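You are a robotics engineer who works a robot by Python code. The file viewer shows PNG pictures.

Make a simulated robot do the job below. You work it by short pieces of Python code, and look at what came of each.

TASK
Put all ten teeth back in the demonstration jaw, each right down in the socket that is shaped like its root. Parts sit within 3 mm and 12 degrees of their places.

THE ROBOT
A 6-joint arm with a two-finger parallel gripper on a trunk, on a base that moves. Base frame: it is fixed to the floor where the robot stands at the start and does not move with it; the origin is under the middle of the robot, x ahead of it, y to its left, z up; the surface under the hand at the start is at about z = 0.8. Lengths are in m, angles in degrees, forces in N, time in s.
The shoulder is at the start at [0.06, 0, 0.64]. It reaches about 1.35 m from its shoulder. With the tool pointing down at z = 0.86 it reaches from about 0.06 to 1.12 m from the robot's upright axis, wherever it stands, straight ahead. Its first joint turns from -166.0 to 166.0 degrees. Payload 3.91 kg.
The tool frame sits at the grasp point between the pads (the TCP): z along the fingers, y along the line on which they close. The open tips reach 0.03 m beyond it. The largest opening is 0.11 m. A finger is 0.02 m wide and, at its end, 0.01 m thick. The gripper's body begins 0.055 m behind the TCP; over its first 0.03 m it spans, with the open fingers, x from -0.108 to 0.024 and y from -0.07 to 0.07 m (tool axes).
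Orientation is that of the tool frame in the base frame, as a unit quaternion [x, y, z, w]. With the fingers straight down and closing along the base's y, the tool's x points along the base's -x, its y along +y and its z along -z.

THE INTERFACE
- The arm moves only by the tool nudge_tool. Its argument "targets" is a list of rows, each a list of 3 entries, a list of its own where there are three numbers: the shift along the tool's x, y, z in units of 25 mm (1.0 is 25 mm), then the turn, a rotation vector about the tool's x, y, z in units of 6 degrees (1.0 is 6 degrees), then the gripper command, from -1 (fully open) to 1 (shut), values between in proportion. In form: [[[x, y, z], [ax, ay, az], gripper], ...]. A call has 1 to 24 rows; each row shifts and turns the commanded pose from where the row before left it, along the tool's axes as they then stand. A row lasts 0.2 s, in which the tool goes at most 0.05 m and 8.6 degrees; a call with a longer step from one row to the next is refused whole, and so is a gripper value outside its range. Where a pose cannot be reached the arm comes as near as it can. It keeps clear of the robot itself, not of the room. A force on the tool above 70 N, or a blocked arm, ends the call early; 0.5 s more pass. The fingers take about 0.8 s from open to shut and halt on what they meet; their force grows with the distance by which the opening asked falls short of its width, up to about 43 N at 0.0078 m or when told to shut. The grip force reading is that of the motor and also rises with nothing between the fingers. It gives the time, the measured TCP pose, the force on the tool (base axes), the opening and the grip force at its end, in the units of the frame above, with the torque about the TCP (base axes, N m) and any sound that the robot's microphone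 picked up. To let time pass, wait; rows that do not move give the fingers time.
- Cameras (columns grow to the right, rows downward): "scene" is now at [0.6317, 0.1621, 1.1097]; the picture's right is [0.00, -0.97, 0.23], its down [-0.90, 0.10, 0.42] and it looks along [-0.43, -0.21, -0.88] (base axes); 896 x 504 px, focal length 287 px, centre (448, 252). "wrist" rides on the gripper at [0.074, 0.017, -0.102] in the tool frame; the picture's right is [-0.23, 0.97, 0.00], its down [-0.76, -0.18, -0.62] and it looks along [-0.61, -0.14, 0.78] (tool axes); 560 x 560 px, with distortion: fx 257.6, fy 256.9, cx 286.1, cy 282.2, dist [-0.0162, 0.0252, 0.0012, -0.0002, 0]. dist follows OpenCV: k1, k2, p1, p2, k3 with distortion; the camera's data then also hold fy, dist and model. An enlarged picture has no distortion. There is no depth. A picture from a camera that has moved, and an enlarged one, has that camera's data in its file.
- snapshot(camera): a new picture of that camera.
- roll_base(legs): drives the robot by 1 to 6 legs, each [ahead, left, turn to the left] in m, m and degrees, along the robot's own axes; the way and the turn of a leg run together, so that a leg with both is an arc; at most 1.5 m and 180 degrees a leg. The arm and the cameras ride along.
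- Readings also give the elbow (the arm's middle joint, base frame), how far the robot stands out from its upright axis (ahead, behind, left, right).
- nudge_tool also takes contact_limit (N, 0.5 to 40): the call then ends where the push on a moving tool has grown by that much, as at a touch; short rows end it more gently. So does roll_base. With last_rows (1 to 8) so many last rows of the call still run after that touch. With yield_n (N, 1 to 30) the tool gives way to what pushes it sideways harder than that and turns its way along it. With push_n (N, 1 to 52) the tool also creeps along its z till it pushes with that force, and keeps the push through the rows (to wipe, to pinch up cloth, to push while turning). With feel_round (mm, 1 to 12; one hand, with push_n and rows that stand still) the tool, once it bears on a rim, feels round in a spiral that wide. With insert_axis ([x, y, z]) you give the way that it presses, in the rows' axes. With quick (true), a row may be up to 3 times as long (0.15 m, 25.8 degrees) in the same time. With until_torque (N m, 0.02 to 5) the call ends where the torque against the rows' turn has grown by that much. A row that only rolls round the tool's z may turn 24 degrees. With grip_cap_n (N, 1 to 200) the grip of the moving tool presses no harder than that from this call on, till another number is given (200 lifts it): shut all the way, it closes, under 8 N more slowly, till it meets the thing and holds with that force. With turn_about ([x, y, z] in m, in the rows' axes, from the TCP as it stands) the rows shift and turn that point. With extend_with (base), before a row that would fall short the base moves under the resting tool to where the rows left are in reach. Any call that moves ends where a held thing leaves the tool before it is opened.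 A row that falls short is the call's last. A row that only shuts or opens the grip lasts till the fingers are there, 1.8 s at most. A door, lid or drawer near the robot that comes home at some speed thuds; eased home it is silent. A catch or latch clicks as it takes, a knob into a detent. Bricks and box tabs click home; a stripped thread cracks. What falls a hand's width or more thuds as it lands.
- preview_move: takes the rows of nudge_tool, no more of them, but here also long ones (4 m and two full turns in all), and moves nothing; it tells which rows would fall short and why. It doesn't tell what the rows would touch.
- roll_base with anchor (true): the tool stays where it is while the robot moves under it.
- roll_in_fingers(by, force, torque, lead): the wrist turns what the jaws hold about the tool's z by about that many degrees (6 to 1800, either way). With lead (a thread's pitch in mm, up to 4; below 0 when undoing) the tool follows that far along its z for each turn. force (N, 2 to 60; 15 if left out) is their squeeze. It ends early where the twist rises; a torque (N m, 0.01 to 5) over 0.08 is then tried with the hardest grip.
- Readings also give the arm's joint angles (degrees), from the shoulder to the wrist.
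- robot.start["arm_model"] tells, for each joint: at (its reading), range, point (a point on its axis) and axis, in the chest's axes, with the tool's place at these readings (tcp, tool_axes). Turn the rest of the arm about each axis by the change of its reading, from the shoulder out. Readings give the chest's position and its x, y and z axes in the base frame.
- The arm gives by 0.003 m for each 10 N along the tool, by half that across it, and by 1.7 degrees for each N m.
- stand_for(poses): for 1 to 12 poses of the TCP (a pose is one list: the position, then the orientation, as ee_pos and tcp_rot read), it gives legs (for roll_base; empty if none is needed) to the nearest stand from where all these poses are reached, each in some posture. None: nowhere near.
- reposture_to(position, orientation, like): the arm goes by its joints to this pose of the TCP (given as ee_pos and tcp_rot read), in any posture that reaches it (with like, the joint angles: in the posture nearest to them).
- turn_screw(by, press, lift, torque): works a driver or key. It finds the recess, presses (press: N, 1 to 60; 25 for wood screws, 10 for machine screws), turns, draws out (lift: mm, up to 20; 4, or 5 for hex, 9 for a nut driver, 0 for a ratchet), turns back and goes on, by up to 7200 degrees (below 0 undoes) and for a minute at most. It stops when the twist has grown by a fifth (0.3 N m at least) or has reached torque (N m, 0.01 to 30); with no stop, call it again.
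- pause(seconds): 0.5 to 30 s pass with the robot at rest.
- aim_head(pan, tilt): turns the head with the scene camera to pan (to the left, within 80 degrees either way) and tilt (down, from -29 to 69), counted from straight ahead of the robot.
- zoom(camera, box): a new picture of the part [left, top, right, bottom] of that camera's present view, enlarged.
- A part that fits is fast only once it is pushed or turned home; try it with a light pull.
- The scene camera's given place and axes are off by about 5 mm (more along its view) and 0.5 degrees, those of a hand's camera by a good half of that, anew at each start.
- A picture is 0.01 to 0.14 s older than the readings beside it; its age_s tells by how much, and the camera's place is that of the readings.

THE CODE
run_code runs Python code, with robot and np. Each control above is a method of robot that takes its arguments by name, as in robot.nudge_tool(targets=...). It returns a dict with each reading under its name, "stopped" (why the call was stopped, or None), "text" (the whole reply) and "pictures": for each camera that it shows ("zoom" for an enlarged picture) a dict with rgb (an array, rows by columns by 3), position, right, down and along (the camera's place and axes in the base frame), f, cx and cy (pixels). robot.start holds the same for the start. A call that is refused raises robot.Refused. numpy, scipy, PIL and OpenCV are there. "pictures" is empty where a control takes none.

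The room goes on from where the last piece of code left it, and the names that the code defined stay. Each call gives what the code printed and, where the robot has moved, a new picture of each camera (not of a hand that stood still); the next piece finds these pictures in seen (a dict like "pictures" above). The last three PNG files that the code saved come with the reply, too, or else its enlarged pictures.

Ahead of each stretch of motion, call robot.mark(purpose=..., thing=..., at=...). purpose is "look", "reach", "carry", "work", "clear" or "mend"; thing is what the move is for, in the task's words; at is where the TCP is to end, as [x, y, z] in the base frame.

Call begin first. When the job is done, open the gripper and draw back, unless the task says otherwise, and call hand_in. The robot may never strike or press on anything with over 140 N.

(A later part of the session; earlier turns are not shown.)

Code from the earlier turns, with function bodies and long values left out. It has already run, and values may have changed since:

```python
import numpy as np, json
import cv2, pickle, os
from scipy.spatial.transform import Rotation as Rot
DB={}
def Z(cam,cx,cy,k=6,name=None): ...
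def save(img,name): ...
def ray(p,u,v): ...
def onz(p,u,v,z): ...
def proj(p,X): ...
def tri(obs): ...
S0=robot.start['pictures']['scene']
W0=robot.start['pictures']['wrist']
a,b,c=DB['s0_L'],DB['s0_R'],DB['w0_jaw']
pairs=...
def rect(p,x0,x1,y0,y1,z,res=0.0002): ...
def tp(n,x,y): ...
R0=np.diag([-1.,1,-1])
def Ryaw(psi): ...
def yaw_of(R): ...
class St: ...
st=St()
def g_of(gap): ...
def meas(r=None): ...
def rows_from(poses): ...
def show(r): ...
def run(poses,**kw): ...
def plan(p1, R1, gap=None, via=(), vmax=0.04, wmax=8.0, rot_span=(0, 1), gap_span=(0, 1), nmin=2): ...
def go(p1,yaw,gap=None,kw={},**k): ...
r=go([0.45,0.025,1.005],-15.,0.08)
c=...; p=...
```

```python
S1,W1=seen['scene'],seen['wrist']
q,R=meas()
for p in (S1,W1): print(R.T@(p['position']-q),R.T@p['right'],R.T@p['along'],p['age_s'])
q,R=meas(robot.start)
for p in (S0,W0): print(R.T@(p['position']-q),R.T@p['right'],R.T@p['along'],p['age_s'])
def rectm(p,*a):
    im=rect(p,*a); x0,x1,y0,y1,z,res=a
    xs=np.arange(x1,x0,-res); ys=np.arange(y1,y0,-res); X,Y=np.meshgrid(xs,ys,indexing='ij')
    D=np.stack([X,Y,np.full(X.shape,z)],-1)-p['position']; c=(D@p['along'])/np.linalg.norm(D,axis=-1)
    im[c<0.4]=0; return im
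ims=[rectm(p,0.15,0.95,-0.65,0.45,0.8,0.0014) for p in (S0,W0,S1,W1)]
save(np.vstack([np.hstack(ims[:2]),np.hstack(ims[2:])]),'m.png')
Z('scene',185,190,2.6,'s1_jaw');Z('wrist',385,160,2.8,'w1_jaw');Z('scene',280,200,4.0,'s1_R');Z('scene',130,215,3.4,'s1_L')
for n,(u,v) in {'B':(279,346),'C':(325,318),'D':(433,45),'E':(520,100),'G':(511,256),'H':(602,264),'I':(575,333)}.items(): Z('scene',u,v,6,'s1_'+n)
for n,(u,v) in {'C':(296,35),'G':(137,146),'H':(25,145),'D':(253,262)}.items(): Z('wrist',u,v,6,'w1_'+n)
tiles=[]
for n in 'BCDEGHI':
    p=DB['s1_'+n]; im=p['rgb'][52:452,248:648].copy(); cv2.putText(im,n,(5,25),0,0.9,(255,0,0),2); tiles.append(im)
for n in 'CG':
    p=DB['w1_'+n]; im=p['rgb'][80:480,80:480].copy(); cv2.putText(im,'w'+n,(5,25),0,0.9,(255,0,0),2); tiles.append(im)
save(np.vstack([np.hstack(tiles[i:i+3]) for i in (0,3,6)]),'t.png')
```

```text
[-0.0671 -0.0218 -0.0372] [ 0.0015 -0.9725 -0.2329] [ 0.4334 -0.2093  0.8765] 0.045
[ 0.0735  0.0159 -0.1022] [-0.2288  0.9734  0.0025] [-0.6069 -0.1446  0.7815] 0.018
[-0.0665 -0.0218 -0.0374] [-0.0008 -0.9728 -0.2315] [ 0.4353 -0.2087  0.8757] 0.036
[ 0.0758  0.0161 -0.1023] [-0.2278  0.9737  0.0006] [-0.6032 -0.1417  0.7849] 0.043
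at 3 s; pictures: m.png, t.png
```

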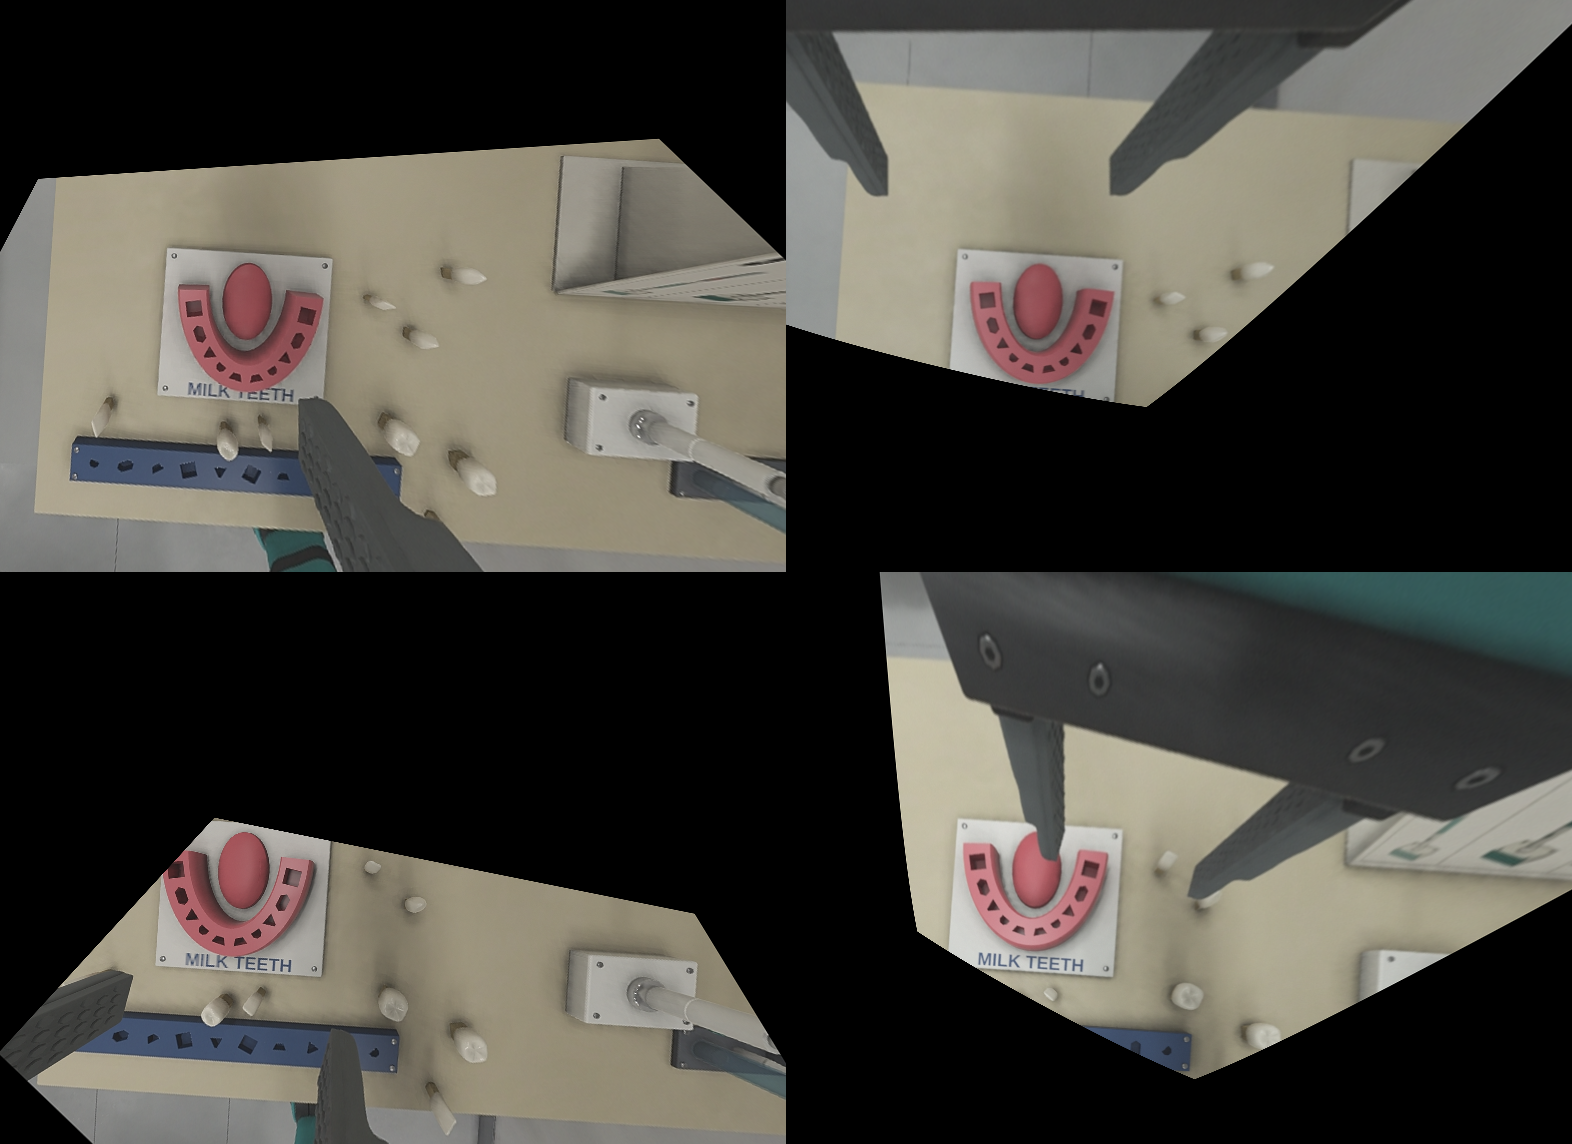

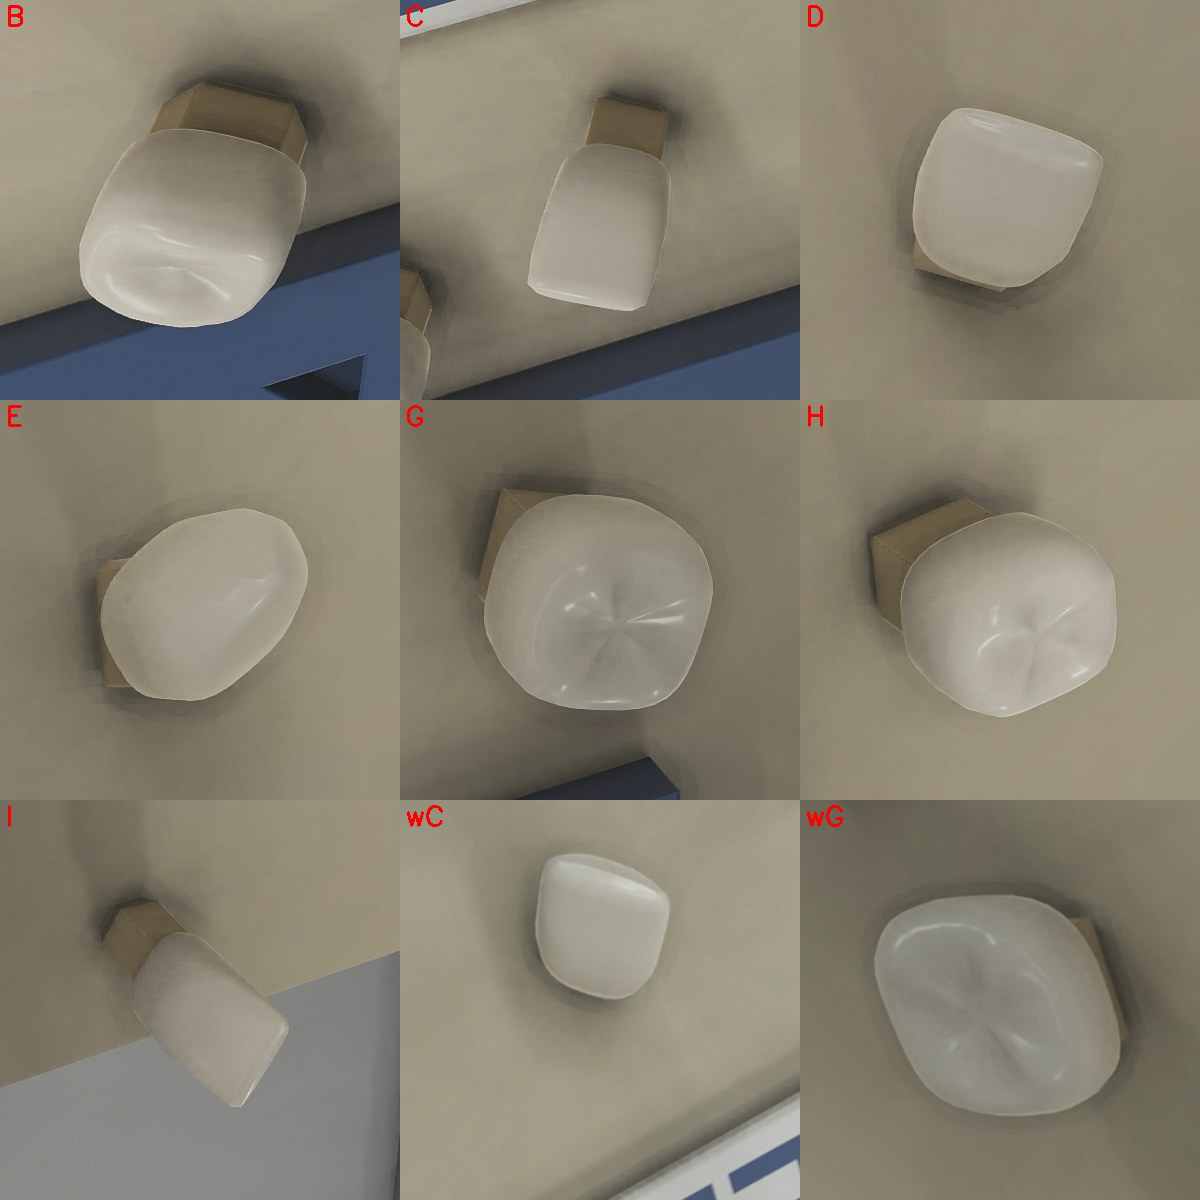

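```python
from scipy.optimize import least_squares
from scipy.ndimage import map_coordinates, gaussian_filter
SP={'L5':[(70,147),(196,133),(211,258),(85,272)],'L4':[(164,338),(210,349),(240,437),(209,477),(163,465),(133,377)],'L3':[(265,503),(321,589),(226,599),(217,584)],
'L2':[(344,630),(399,679),(378,705),(347,711),(320,688),(320,656)],'L1':[(461,714),(516,733),(521,795),(418,760)],'R1':[(605,739),(664,729),(697,778),(590,799)],
'R2':[(726,703),(789,660),(807,690),(805,721),(775,740),(745,731)],'R3':[(883,544),(919,631),(912,644),(817,622)],'R4':[(959,401),(1006,395),(1030,438),(989,520),(942,526),(917,483)],'R5':[(1001,187),(1123,217),(1093,340),(970,309)]}
SOCK={k:np.array([[0.56-r*0.00016,0.2-c*0.00016] for c,r in v]) for k,v in SP.items()}
ZT=0.825
def camR(p):
    M=np.stack([p['right'],p['down'],p['along']],1);U,_,V=np.linalg.svd(M);return U@V
def withpose(p,pos,R):
    q=dict(p);q['position']=np.array(pos);q['right'],q['down'],q['along']=R[:,0],R[:,1],R[:,2];return q
def gray(p,s=1.0):
    key='_g%.1f'%s
    if key not in p: p[key]=gaussian_filter(np.log(p['rgb'].astype(float).mean(2)+10),s)
    return p[key]
def socket_mask(p):
    im=p['rgb'].astype(float); return (im[...,0]>1.25*im[...,1])&(im[...,0]>1.15*im[...,2])
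def P3(a,z): return np.c_[a,np.full(len(a),z)]
def coarse(p,names=None):
    # image shift that best lays the socket outlines on dark-inside edges
    g=gray(p,2.0);H,W=g.shape;A=[];B=[]
    for k,V in SOCK.items():
        if names and k not in names: continue
        U=proj(p,P3(V,ZT));c=U.mean(0)
        for i in range(len(U)):
            a,b=U[i],U[(i+1)%len(U)];n=np.array([b[1]-a[1],a[0]-b[0]]);n/=np.linalg.norm(n)
            if n@((a+b)/2-c)<0:n=-n
            for t in (.25,.5,.75): A.append(a+(b-a)*t+3*n);B.append(a+(b-a)*t-3*n)
    A,B=np.array(A),np.array(B);best=(-1e9,0,0)
    for dx in range(-40,41):
        for dy in range(-40,41):
            s=(g[np.clip(A[:,1]+dy,0,H-1).astype(int),np.clip(A[:,0]+dx,0,W-1).astype(int)]-g[np.clip(B[:,1]+dy,0,H-1).astype(int),np.clip(B[:,0]+dx,0,W-1).astype(int)]).sum()
            if s>best[0]:best=(s,dx,dy)
    return np.array(best[1:],float)
def edges(p,rng=5,shift=(0,0),names=None,thr=0.02,sock=None):
    g=gray(p,1.0);H,W=g.shape;out=[];im=p['rgb'].astype(float)
    for k,V in (sock or SOCK).items():
        if names and k not in names: continue
        if (((P3(V,ZT)-p['position'])@p['along'])<0.02).any(): continue
        U=proj(p,P3(V,ZT))+shift;c=U.mean(0)
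        for i in range(len(U)):
            a,b=U[i],U[(i+1)%len(U)];L=np.linalg.norm(b-a);n=np.array([b[1]-a[1],a[0]-b[0]])/L
            if n@((a+b)/2-c)<0:n=-n
            m=int(np.clip(L/6,1,7))
            for t in (np.linspace(.2,.8,m) if m>1 else [.5]):
                x=a+(b-a)*t
                if not(rng+6<x[0]<W-rng-6 and rng+6<x[1]<H-rng-6):continue
                s=np.arange(-rng,rng+.01,.25);pr=np.mean([map_coordinates(g,[x[1]+s*n[1]+e*n[0]-.5,x[0]+s*n[0]-e*n[1]-.5],order=1) for e in(-1,0,1)],0)
                d=gaussian_filter(np.gradient(pr,.25),2);j=d.argmax()
                if d[j]<thr or j<2 or j>len(s)-3:continue
                o=s[j]+.25*.5*(d[j-1]-d[j+1])/(d[j-1]-2*d[j]+d[j+1]-1e-12);y=x+o*n
                co=im[int(y[1]+4*n[1]),int(y[0]+4*n[0])];ci=im[int(y[1]-4*n[1]),int(y[0]-4*n[0])]
                if co[0]<1.3*co[1] or ci[0]<1.15*ci[1]:continue
                out.append((k,i,y[0],y[1]))
    return out
def overlay(p,E=(),polys=()):
    im=p['rgb'].copy()
    for V in SOCK.values():
        if (((P3(V,ZT)-p['position'])@p['along'])>0.02).all(): cv2.polylines(im,[((proj(p,P3(V,ZT))-.5)*16).astype(np.int32)],True,(0,255,0),1,cv2.LINE_AA,4)
    for V in polys: cv2.polylines(im,[((proj(p,V)-.5)*16).astype(np.int32)],True,(0,255,255),1,cv2.LINE_AA,4)
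    for e in E: cv2.circle(im,(int(e[2]),int(e[3])),1,(255,255,0),-1)
    return im
def edge_res(p,E,sock=None,zt=None):
    sock=sock or SOCK; zt=ZT if zt is None else zt
    if not E: return np.zeros(0)
    A=proj(p,P3(np.array([sock[k][i] for k,i,_,_ in E]),zt));B=proj(p,P3(np.array([sock[k][(i+1)%len(sock[k])] for k,i,_,_ in E]),zt));X=np.array([e[2:] for e in E])
    d=B-A;return (d[:,0]*(X[:,1]-A[:,1])-d[:,1]*(X[:,0]-A[:,0]))/np.linalg.norm(d,axis=1)
def track(p,docoarse=True,names=None):
    sh=coarse(p,names) if docoarse else np.zeros(2);q=p
    for it,rng in enumerate((9,6,4,3)):
        E=edges(q,rng,sh if it==0 else (0,0),names)
        f=lambda x:withpose(p,p['position']+x[:3]*1e-3,Rot.from_rotvec(x[3:],degrees=True).as_matrix()@camR(p))
        s=least_squares(lambda x:np.r_[edge_res(f(x),E),x[:3]/5,x[3:]/.7],np.zeros(6),loss='soft_l1');q=f(s.x)
    return q,E,s.x
EOBS={}
for n in ['s0_L','s0_R','w0_jaw','s1_R','s1_L','w1_jaw']:
    gray(DB[n]);q,E,x=track(DB[n]);EOBS[n]=E;print(n,len(E),x,edge_res(q,E).std())
    save(overlay(q,E),n+'.png') if n in('s1_L','s1_R','w1_jaw') else 0
```

```text
s0_L 189 [ 0.6787  1.367  -1.3545 -0.2477  0.2194  0.1057] 0.31030424413631574
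s0_R 223 [ 0.2299  0.1505 -0.3552 -0.0447  0.067   0.0149] 0.2944887771304502
w0_jaw 216 [-2.374   5.5254  1.4501  0.199  -0.396   0.116 ] 0.2393406226327683
s1_R 135 [-0.7602 -3.5487 -3.6205  0.2261  0.7032  0.1104] 0.6553957322942762
s1_L 158 [-2.7422 -1.9873 -0.2216 -0.375   0.0312  0.1473] 0.5484959630272837
w1_jaw 226 [-5.2776  4.4293 -0.8443  0.1105 -0.2759  0.0835] 0.25938341853330715
at 3 s; pictures: s1_R.png, s1_L.png, w1_jaw.png
```

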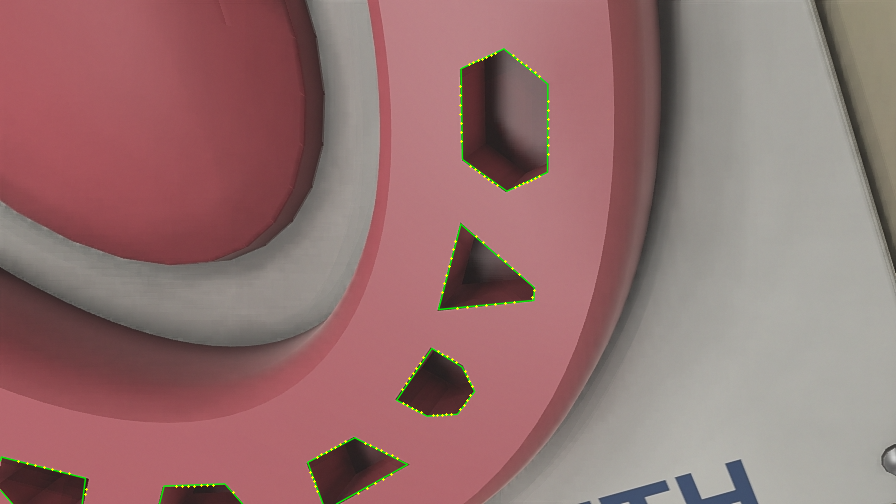

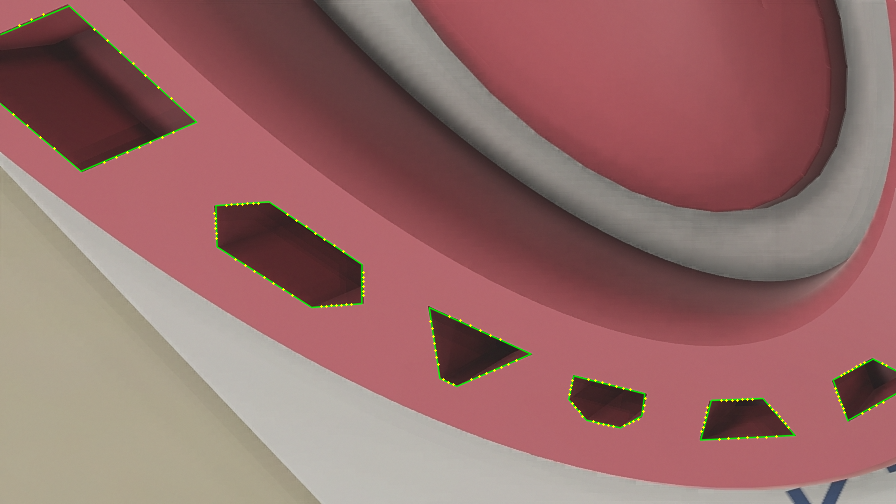

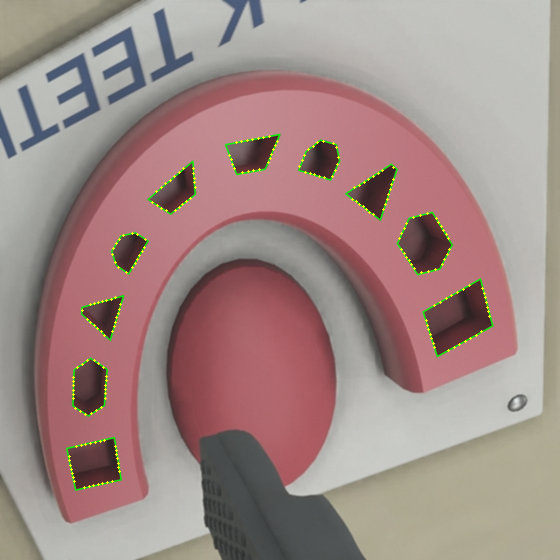

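```python
STOPS={0:dict(ee=meas(robot.start),ims=['s0_L','s0_R','w0_jaw'],given={'s':S0,'w':W0}),1:dict(ee=meas(),ims=['s1_R','s1_L','w1_jaw'],given={'s':S1,'w':W1})}
PTS={}  # extra landmarks: name -> list of (image name,u,v)
def nominal():
    N={}
    for c in 'sw':
        ps=[s['ee'][1].T@(s['given'][c]['position']-s['ee'][0]) for s in STOPS.values()]
        N[c]=(np.mean(ps,0),Rot.from_matrix([s['ee'][1].T@camR(s['given'][c]) for s in STOPS.values()]).mean().as_matrix())
    return N
def handprior(s,N):
    Rs=[s['ee'][1]]+[camR(s['given'][c])@N[c][1].T for c in 'sw'];R=Rot.from_matrix(Rs).mean().as_matrix()
    ps=[s['ee'][0]]+[s['given'][c]['position']-R@N[c][0] for c in 'sw']
    return np.mean(ps,0),R
def rv(x): return Rot.from_rotvec(x,degrees=True).as_matrix()
MOUNT={};HAND={};LM={}
FING=[]  # (image name,u,v,side,corner name,gap)
def BA(verbose=True):
    global ZT,SOCK
    N=nominal();ids=list(STOPS);HP={i:handprior(STOPS[i],N) for i in ids}
    names=list(SOCK);v0=np.concatenate([SOCK[k].ravel() for k in names]);z0=ZT
    im2stop={}
    for i in ids:
        for n in DB:
            if n[1:].split('_')[0]==str(i): im2stop[n]=i
    lms=list(PTS);L0={k:LM.get(k,tri([(DB[n],u,v) for n,u,v in PTS[k]])[0]) for k in lms}
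    def unpack(x):
        M={c:(N[c][0]+x[6*j:6*j+3]*1e-3,rv(x[6*j+3:6*j+6])@N[c][1]) for j,c in enumerate('sw')};o=12
        H={}
        for i in ids: H[i]=(HP[i][0]+x[o:o+3]*1e-3,rv(x[o+3:o+6])@HP[i][1]);o+=6
        zt=z0+x[o]*1e-3;o+=1;v=v0+x[o:o+len(v0)]*1e-3;o+=len(v0);S={};j=0
        for k in names: n=SOCK[k].size;S[k]=v[j:j+n].reshape(-1,2);j+=n
        L={}
        for k in lms: L[k]=L0[k]+x[o:o+3]*1e-3;o+=3
        return M,H,zt,S,L
    def cam(n,M,H):
        h=H[im2stop[n]];m=M[n[0]];return withpose(DB[n],h[0]+h[1]@m[0],h[1]@m[1])
    def f(x,parts=False):
        M,H,zt,S,L=unpack(x);r=[];P={}
        for i in ids:
            for n in STOPS[i]['ims']:
                e=edge_res(cam(n,M,H),EOBS[n],S,zt);P[n]=e;r.append(e/0.6)
        for k in lms:
            for n,u,v in PTS[k]: e=proj(cam(n,M,H),L[k])[0]-[u,v];P[k+'@'+n]=e;r.append(e/1.0)
        r=np.concatenate(r);r=np.sign(r)*np.sqrt(2*(np.sqrt(1+r*r)-1))
        pr=[x[0:3]/4,x[3:6]/.5,x[6:9]/2.5,x[9:12]/.3]
        for j in range(len(ids)): pr+=[x[12+6*j:15+6*j]/SIGP,x[15+6*j:18+6*j]/SIGR]
        pr.append(x[13+6*len(ids):]/30)
        pr.append(extra(M))
        return P if parts else np.concatenate([r]+pr)
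    s=least_squares(f,np.zeros(13+6*len(ids)+len(v0)+3*len(lms)),method='lm',max_nfev=3000)
    M,H,ZT,SOCK,L=unpack(s.x);MOUNT.update(M);HAND.update(H);LM.update(L)
    if verbose:
        print('mount',s.x[:12].round(2),'ZT',ZT)
        for j,i in enumerate(ids):print(i,s.x[12+6*j:18+6*j].round(2),'vs ee',((H[i][0]-STOPS[i]['ee'][0])*1e3).round(2))
        print({k:round(float(np.sqrt((v**2).mean())),2) for k,v in f(s.x,True).items() if len(v)})
        C=np.linalg.inv(s.jac.T@s.jac);print('sd',np.sqrt(np.diag(C))[:12].round(2))
def extra(M): return np.zeros(0)
SIGP,SIGR=0.5,0.12
def C(n):
    h=HAND[int(n[1:].split('_')[0])];m=MOUNT[n[0]];return withpose(DB[n],h[0]+h[1]@m[0],h[1]@m[1])
BA()
for n in EOBS: EOBS[n]=edges(C(n),3)
BA()
for k,V in SOCK.items(): print(k,V.mean(0),(np.linalg.norm(np.roll(V,-1,0)-V,axis=1)*1e3).round(2),np.degrees(np.arctan2(*(np.roll(V,-1,0)-V).T[::-1])).round(1))
for n,pts in {'G':[('s0_G',135+248,97+52),('s1_G',103+248,89+52)],'H':[('s0_H',108+248,124+52),('s1_H',73+248,137+52)]}.items(): print(n,tri([(C(a),u,v) for a,u,v in pts]))
```

```text
mount [ 0.91 -3.65 -0.03  0.02  0.06 -0.04  1.05  2.05  0.01 -0.1  -0.26 -0.12] ZT 0.8310339491120494
0 [-0.   -0.08  0.16  0.   -0.02  0.03] vs ee [-0.55 -0.01  0.2 ]
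1 [-0.03  0.12 -0.16 -0.   -0.03 -0.02] vs ee [ 0.49 -0.09 -0.2 ]
{'s0_L': 0.09, 's0_R': 0.12, 'w0_jaw': 0.23, 's1_R': 0.14, 's1_L': 0.12, 'w1_jaw': 0.3}
sd [2.1  1.95 2.14 0.08 0.09 0.19 1.75 1.73 2.12 0.09 0.09 0.19]
mount [ 0.41 -4.09 -0.01  0.03  0.06 -0.04  0.65  1.67 -0.   -0.1  -0.26 -0.12] ZT 0.8308254793715658
0 [-0.   -0.1   0.19  0.01 -0.01  0.03] vs ee [-0.55 -0.03  0.22]
1 [-0.    0.11 -0.19 -0.   -0.03 -0.02] vs ee [ 0.51 -0.1  -0.22]
{'s0_L': 0.09, 's0_R': 0.12, 'w0_jaw': 0.23, 's1_R': 0.14, 's1_L': 0.12, 'w1_jaw': 0.3}
sd [2.1  1.95 2.14 0.08 0.09 0.19 1.75 1.73 2.12 0.09 0.09 0.19]
L5 [0.5289 0.173 ] [19.92 19.99 19.94 19.88] [ -83.1 -173.4   96.5    6.6]
L4 [0.4967 0.1658] [ 7.74 14.51  7.76  7.79 14.53  7.75] [-104.8 -161.   142.9   75.3   18.9  -37.5]
L3 [0.4715 0.1547] [16.47 15.09  2.53 15.06] [-147.5   95.    31.8  -29.9]
L2 [0.4543 0.14  ] [11.94  5.62  5.    5.38  4.97  5.61] [-131.6  138.2   97.2   48.4   -1.1  -41.4]
L1 [0.4429 0.12  ] [ 9.6   9.7  17.32  9.65] [-109.  -175.5   70.8  -42.4]
R1 [0.4412 0.0948] [ 9.59  9.75 17.42  9.7 ] [ -78.7 -144.8  101.2  -12.2]
R2 [0.4498 0.0735] [11.88  5.62  4.99  5.41  4.97  5.61] [ -55.8 -145.7  173.5  124.1   74.6   34.2]
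R3 [0.465  0.0567] [15.13  2.53 15.11 16.48] [-157.7  139.8   77.2  -40.2]
R4 [0.4885 0.0423] [ 7.8   7.8  14.49  7.77  7.76 14.51] [ -82.9 -150.5  153.3   97.    29.7  -26.5]
R5 [0.5195 0.0309] [19.82 19.88 19.79 19.86] [-104.2  165.8   75.7  -14.2]
G (array([ 0.3714, -0.0913,  0.7989]), [np.float64(8.842427624238451e-05), np.float64(8.842427624236395e-05)])
H (array([ 0.3146, -0.1857,  0.797 ]), [np.float64(0.0002596669294561796), np.float64(0.00025966692945617314)])
at 3 s; pictures: none, as the robot has not moved
```

```python
a=Z('scene',465,335,6,'s1_fr');b=Z('scene',110,395,5,'s1_fl');c=Z('wrist',205,275,6,'w1_fr');d=Z('wrist',380,245,6,'w1_fl')
def toolcam(n):
    m=MOUNT[n[0]];return withpose(DB[n],m[0],m[1])
def fov(n,gap):
    p=toolcam(n);im=p['rgb'].copy()
    for s in (-1,1):
        V=np.array([[-.01,s*gap/2,-.0],[-.01,s*gap/2,.03],[.01,s*gap/2,.03],[.01,s*gap/2,0],[.01,s*gap/2,.03],[.01,s*(gap/2+.01),.03],[-.01,s*(gap/2+.01),.03],[-.01,s*gap/2,.03]])
        cv2.polylines(im,[((proj(p,V)-.5)*16).astype(np.int32)],False,(0,255,0),1,cv2.LINE_AA,4)
    return im
save(np.vstack([fov('s1_fr',.0807),fov('s1_fl',.0807)]),'a.png');save(np.hstack([fov('w1_fr',.0807),fov('w1_fl',.0807)]),'b.png')
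```

```text
at 3 s; pictures: a.png, b.png
```

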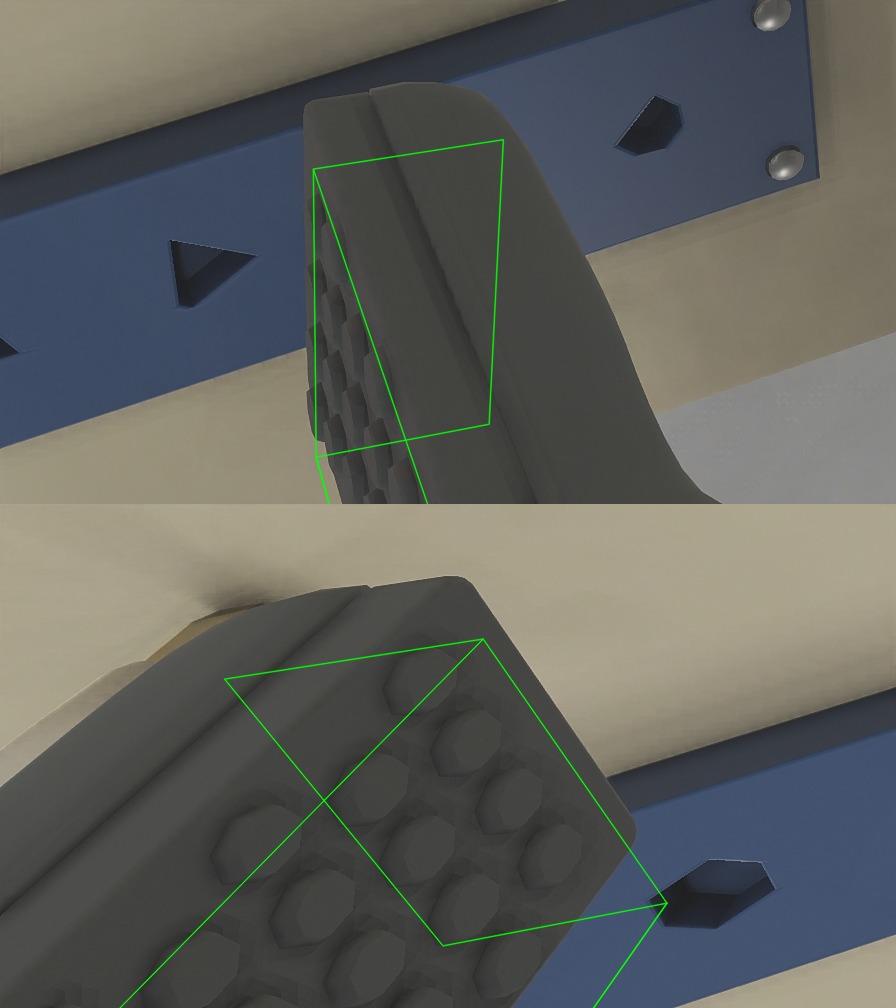

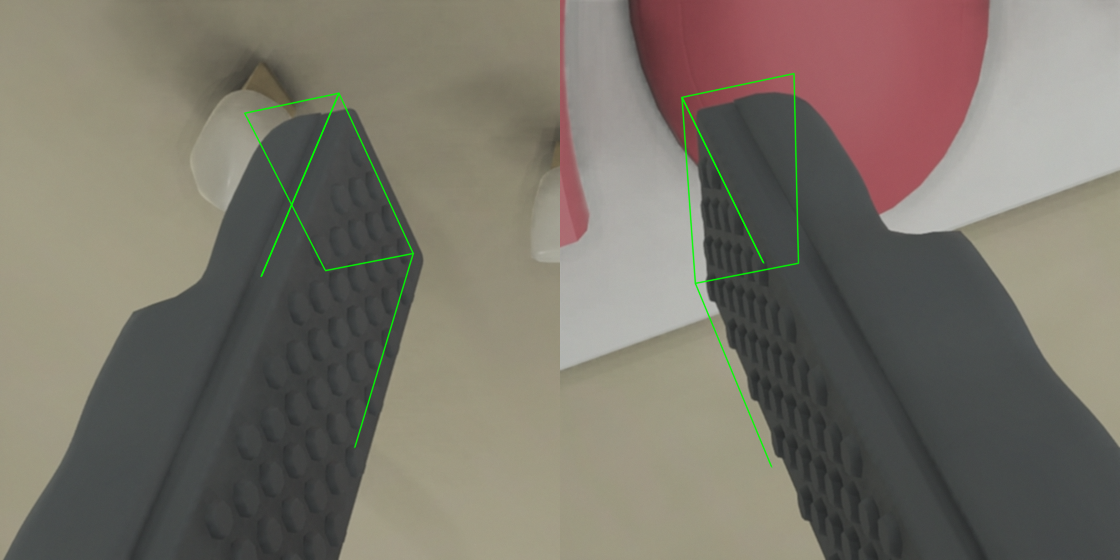

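```python
FC=[(('s1_fr',303,100),('w1_fr',424,259)),(('s1_fr',314,443),('w1_fr',354,107)),(('s1_fl',466,69),('w1_fl',146,300)),(('s1_fl',641,329),('w1_fl',136,110))]
for ob in FC: print(tri([(toolcam(n),u,v) for n,u,v in ob]))
```

```text
(array([-0.0125, -0.0404,  0.0324]), [np.float64(8.460048016364974e-05), np.float64(8.460048016363959e-05)])
(array([ 0.0083, -0.0398,  0.0297]), [np.float64(0.0003782127004534362), np.float64(0.00037821270045343267)])
(array([-0.0129,  0.0412,  0.0315]), [np.float64(0.0003452612857817842), np.float64(0.0003452612857817893)])
(array([0.0072, 0.042 , 0.0326]), [np.float64(2.2232295977180553e-05), np.float64(2.2232295977178e-05)])
at 3 s; pictures: none, as the robot has not moved
```

```python
def extra(M):
    X=np.mean([tri([(withpose(DB[n],*M[n[0]]),u,v) for n,u,v in ob])[0] for ob in FC],0)
    return (X-[0,0,0.03])*1e3/[.4,.3,.7]
BA()
c0=tri([(C('s0_G'),383,149),(C('s1_G'),351,141)])[0];print(c0)
c1=onz(C('s0_G'),84+248,168+52,c0[2]);c2=onz(C('s1_G'),78+248,193+52,c0[2]);print(c1,c2,np.degrees(np.arctan2(*(c1-c0)[1::-1])))
cG=c0[:2]+0.009*(np.array([np.cos(np.radians(152)),np.sin(np.radians(152))])+np.array([np.cos(np.radians(-118)),np.sin(np.radians(-118))]));print(cG)
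print('top',tri([(C('s0_G'),245+248,248+52),(C('s1_G'),218+248,222+52),(C('w1_G'),180+80,216+80)]))
r=go([cG[0],cG[1],0.905],-28.,0.05)
```

```text
mount [ 2.98 -4.83 -1.23  0.03  0.06  0.04  2.76  1.   -1.06 -0.1  -0.25 -0.04] ZT 0.8327008793236217
0 [-0.07 -0.08  0.1   0.01 -0.02  0.02] vs ee [-0.62 -0.01  0.14]
1 [ 0.1   0.09 -0.1  -0.   -0.03 -0.03] vs ee [ 0.61 -0.12 -0.14]
{'s0_L': 0.09, 's0_R': 0.12, 'w0_jaw': 0.23, 's1_R': 0.14, 's1_L': 0.12, 'w1_jaw': 0.3}
sd [0.51 0.4  0.71 0.08 0.09 0.17 0.52 0.43 0.8  0.09 0.09 0.17]
[ 0.3691 -0.091   0.8009]
[ 0.354  -0.0829  0.8009] [ 0.3517 -0.0831  0.8009] 151.83114765012323
[ 0.3569 -0.0947]
top (array([ 0.3568, -0.0956,  0.8313]), [np.float64(0.00044101837929830083), np.float64(0.00037807369810458584), np.float64(0.000295936283447223)])
t 5.2 pos [ 0.3542 -0.0966  0.9064] yaw -28.13 tilt [-0.17  0.28] err mm [-2.7 -1.9  1.4] F [-0.6, 0.2, 0.2] T [-0.01, 0.0, 0.0] gap 0.0504 gf 0.1 stop None
at 5 s; pictures: scene, wrist
```

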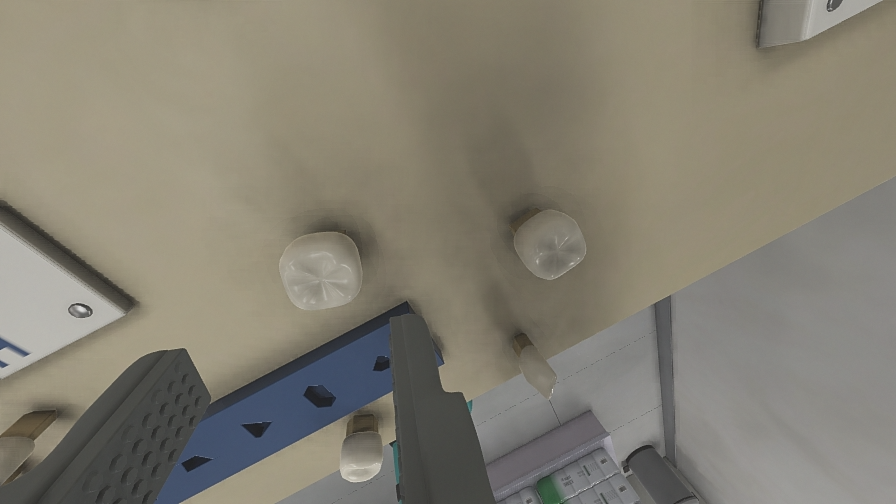

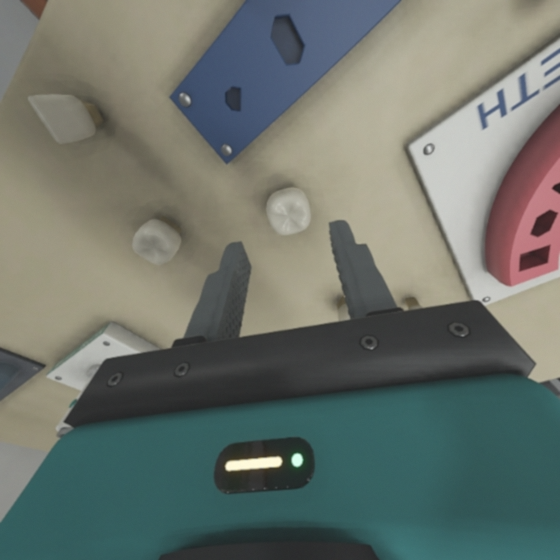

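```python
def newstop(ims=()):
    i=max(STOPS)+1;STOPS[i]=dict(ee=meas(),ims=list(ims),given={'s':robot.snapshot(camera='scene')['pictures']['scene'],'w':robot.snapshot(camera='wrist')['pictures']['wrist']})
    DB['s%d_full'%i]=STOPS[i]['given']['s'];DB['w%d_full'%i]=STOPS[i]['given']['w']
    HAND[i]=handprior(STOPS[i],nominal());st.i=i;return i
def ZP(c,X,name,k=6,i=None):
    i=st.i if i is None else i
    u,v=proj(C('%s%d_full'%(c,i)),np.array(X,float))[0];n='%s%d_%s'%(c,i,name)
    Z('scene' if c=='s' else 'wrist',u,v,k,n);return n
def sheet(names,cols=3,size=504,fn='t.png',draw=None):
    T=[]
    for n in names:
        im=(draw(n) if draw else DB[n]['rgb']);H,W=im.shape[:2];im=im[(H-size)//2:(H+size)//2,(W-size)//2:(W+size)//2].copy();cv2.putText(im,n,(5,22),0,0.7,(255,0,0),2);T.append(im)
    while len(T)%cols:T.append(np.zeros_like(T[0]))
    save(np.vstack([np.hstack(T[i:i+cols]) for i in range(0,len(T),cols)]),fn)
def sp(n,x,y,size=504):
    H,W=DB[n]['rgb'].shape[:2];return n,x%size+(W-size)//2,y%size+(H-size)//2
newstop()
Z('scene',322,268,5,'s2_G');Z('wrist',289,210,6,'w2_G');Z('scene',548,242,6,'s2_H');Z('wrist',157,241,6,'w2_H');Z('scene',535,366,6,'s2_I');Z('wrist',66,118,6,'w2_I');Z('scene',362,448,6,'s2_J');Z('scene',30,440,6,'s2_C');Z('wrist',520,220,4,'w2_jaw')
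sheet(['s2_G','w2_G','s2_H','w2_H','s2_I','w2_I','s2_J','w2_jaw'])
print(HAND[2][0],yaw_of(HAND[2][1]))
```

```text
[ 0.3548 -0.0963  0.9064] -28.157578743534387
at 5 s; pictures: t.png
```

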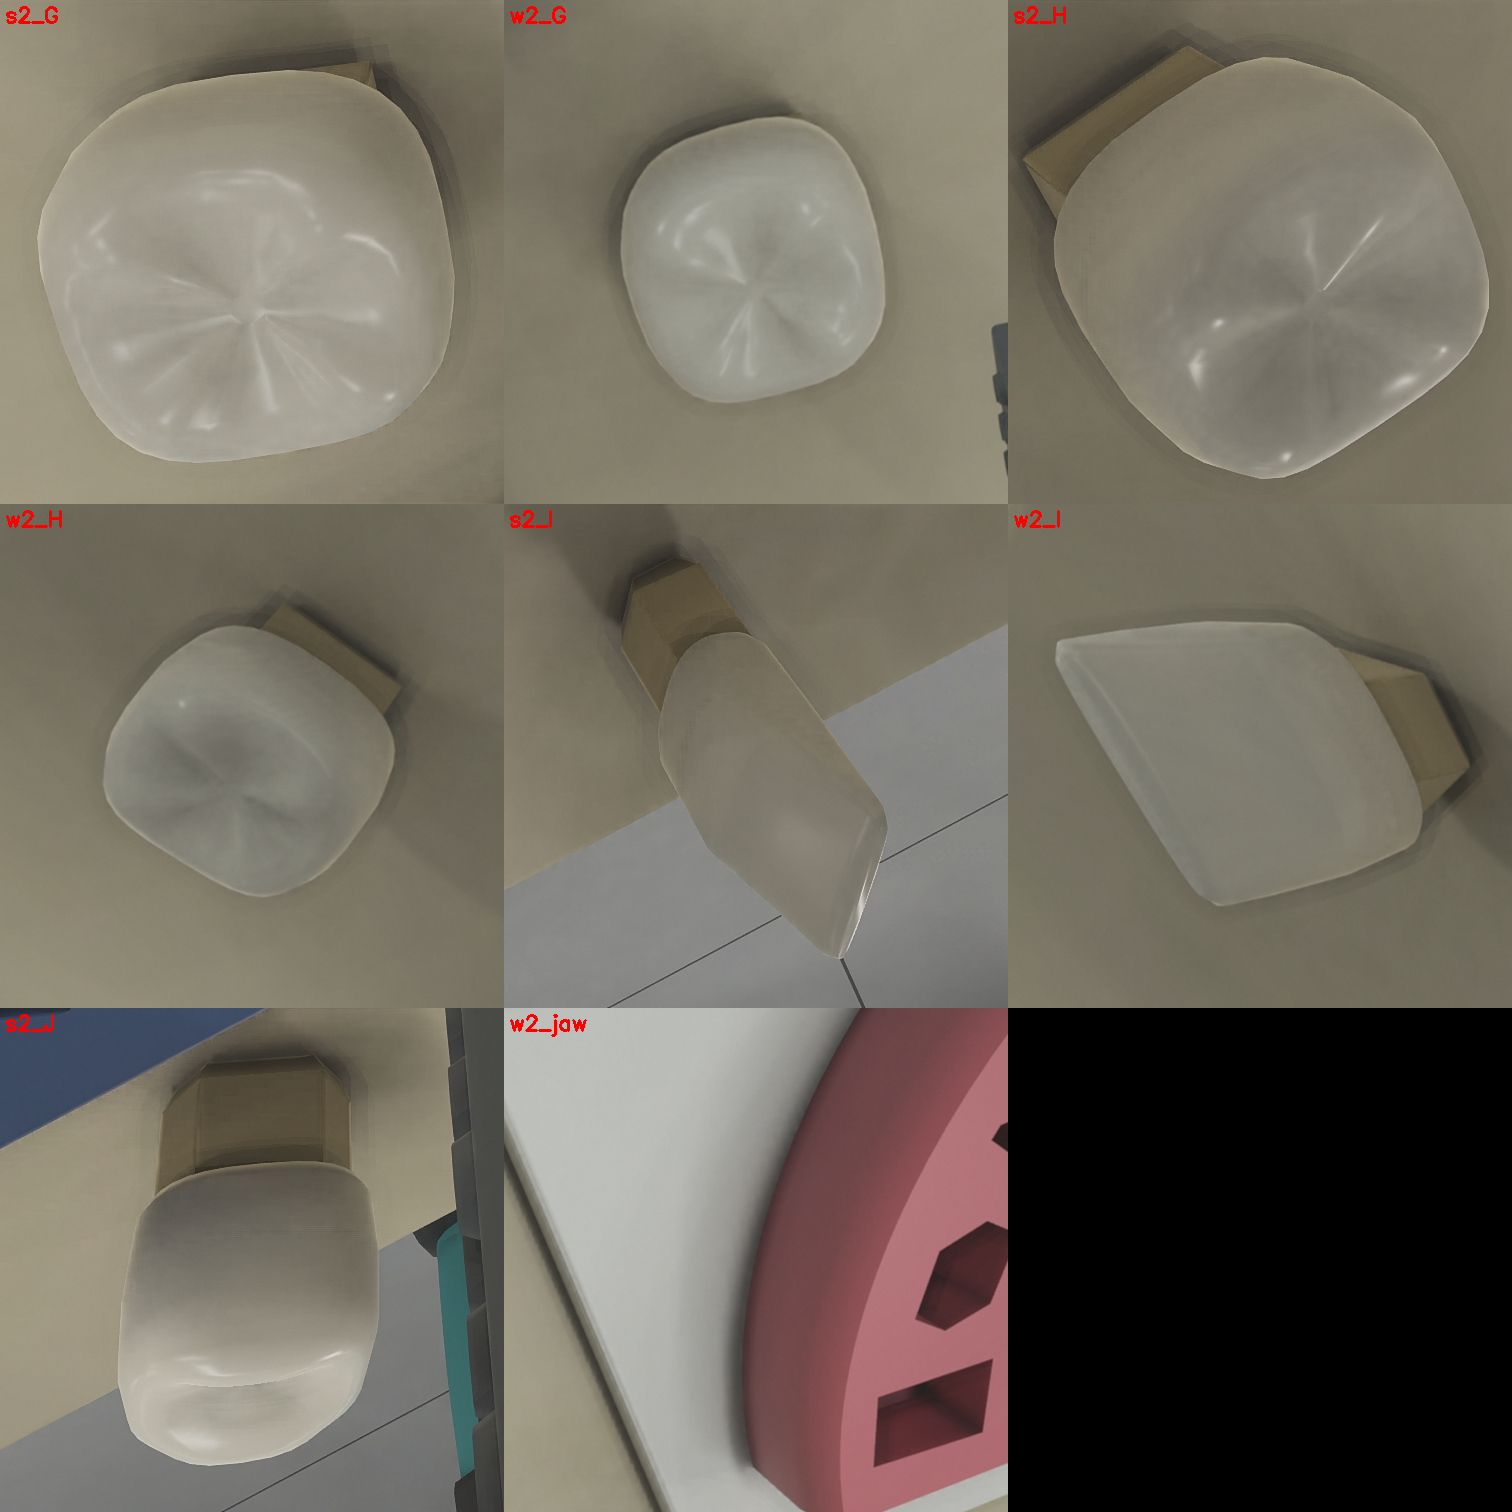

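```python
def chroma(p):
    im=gaussian_filter(p['rgb'].astype(float),(1,1,0))+3
    return np.log(im[...,2]/im[...,1]),np.log(im[...,0]/im[...,1])
def dch(n):
    b,r=chroma(DB[n]);return np.clip(np.stack([(b+.5)/.55*255,(b+.5)/.55*255,(r+.05)/.3*255],-1),0,255).astype(np.uint8)
sheet(['s2_G','w2_G','s2_H','w2_H','s2_I','w2_I','s2_J','s1_B','s1_C','s0_A','s0_F','s1_E'],cols=4,size=500,draw=dch)
```

```text
at 5 s; pictures: t.png
```

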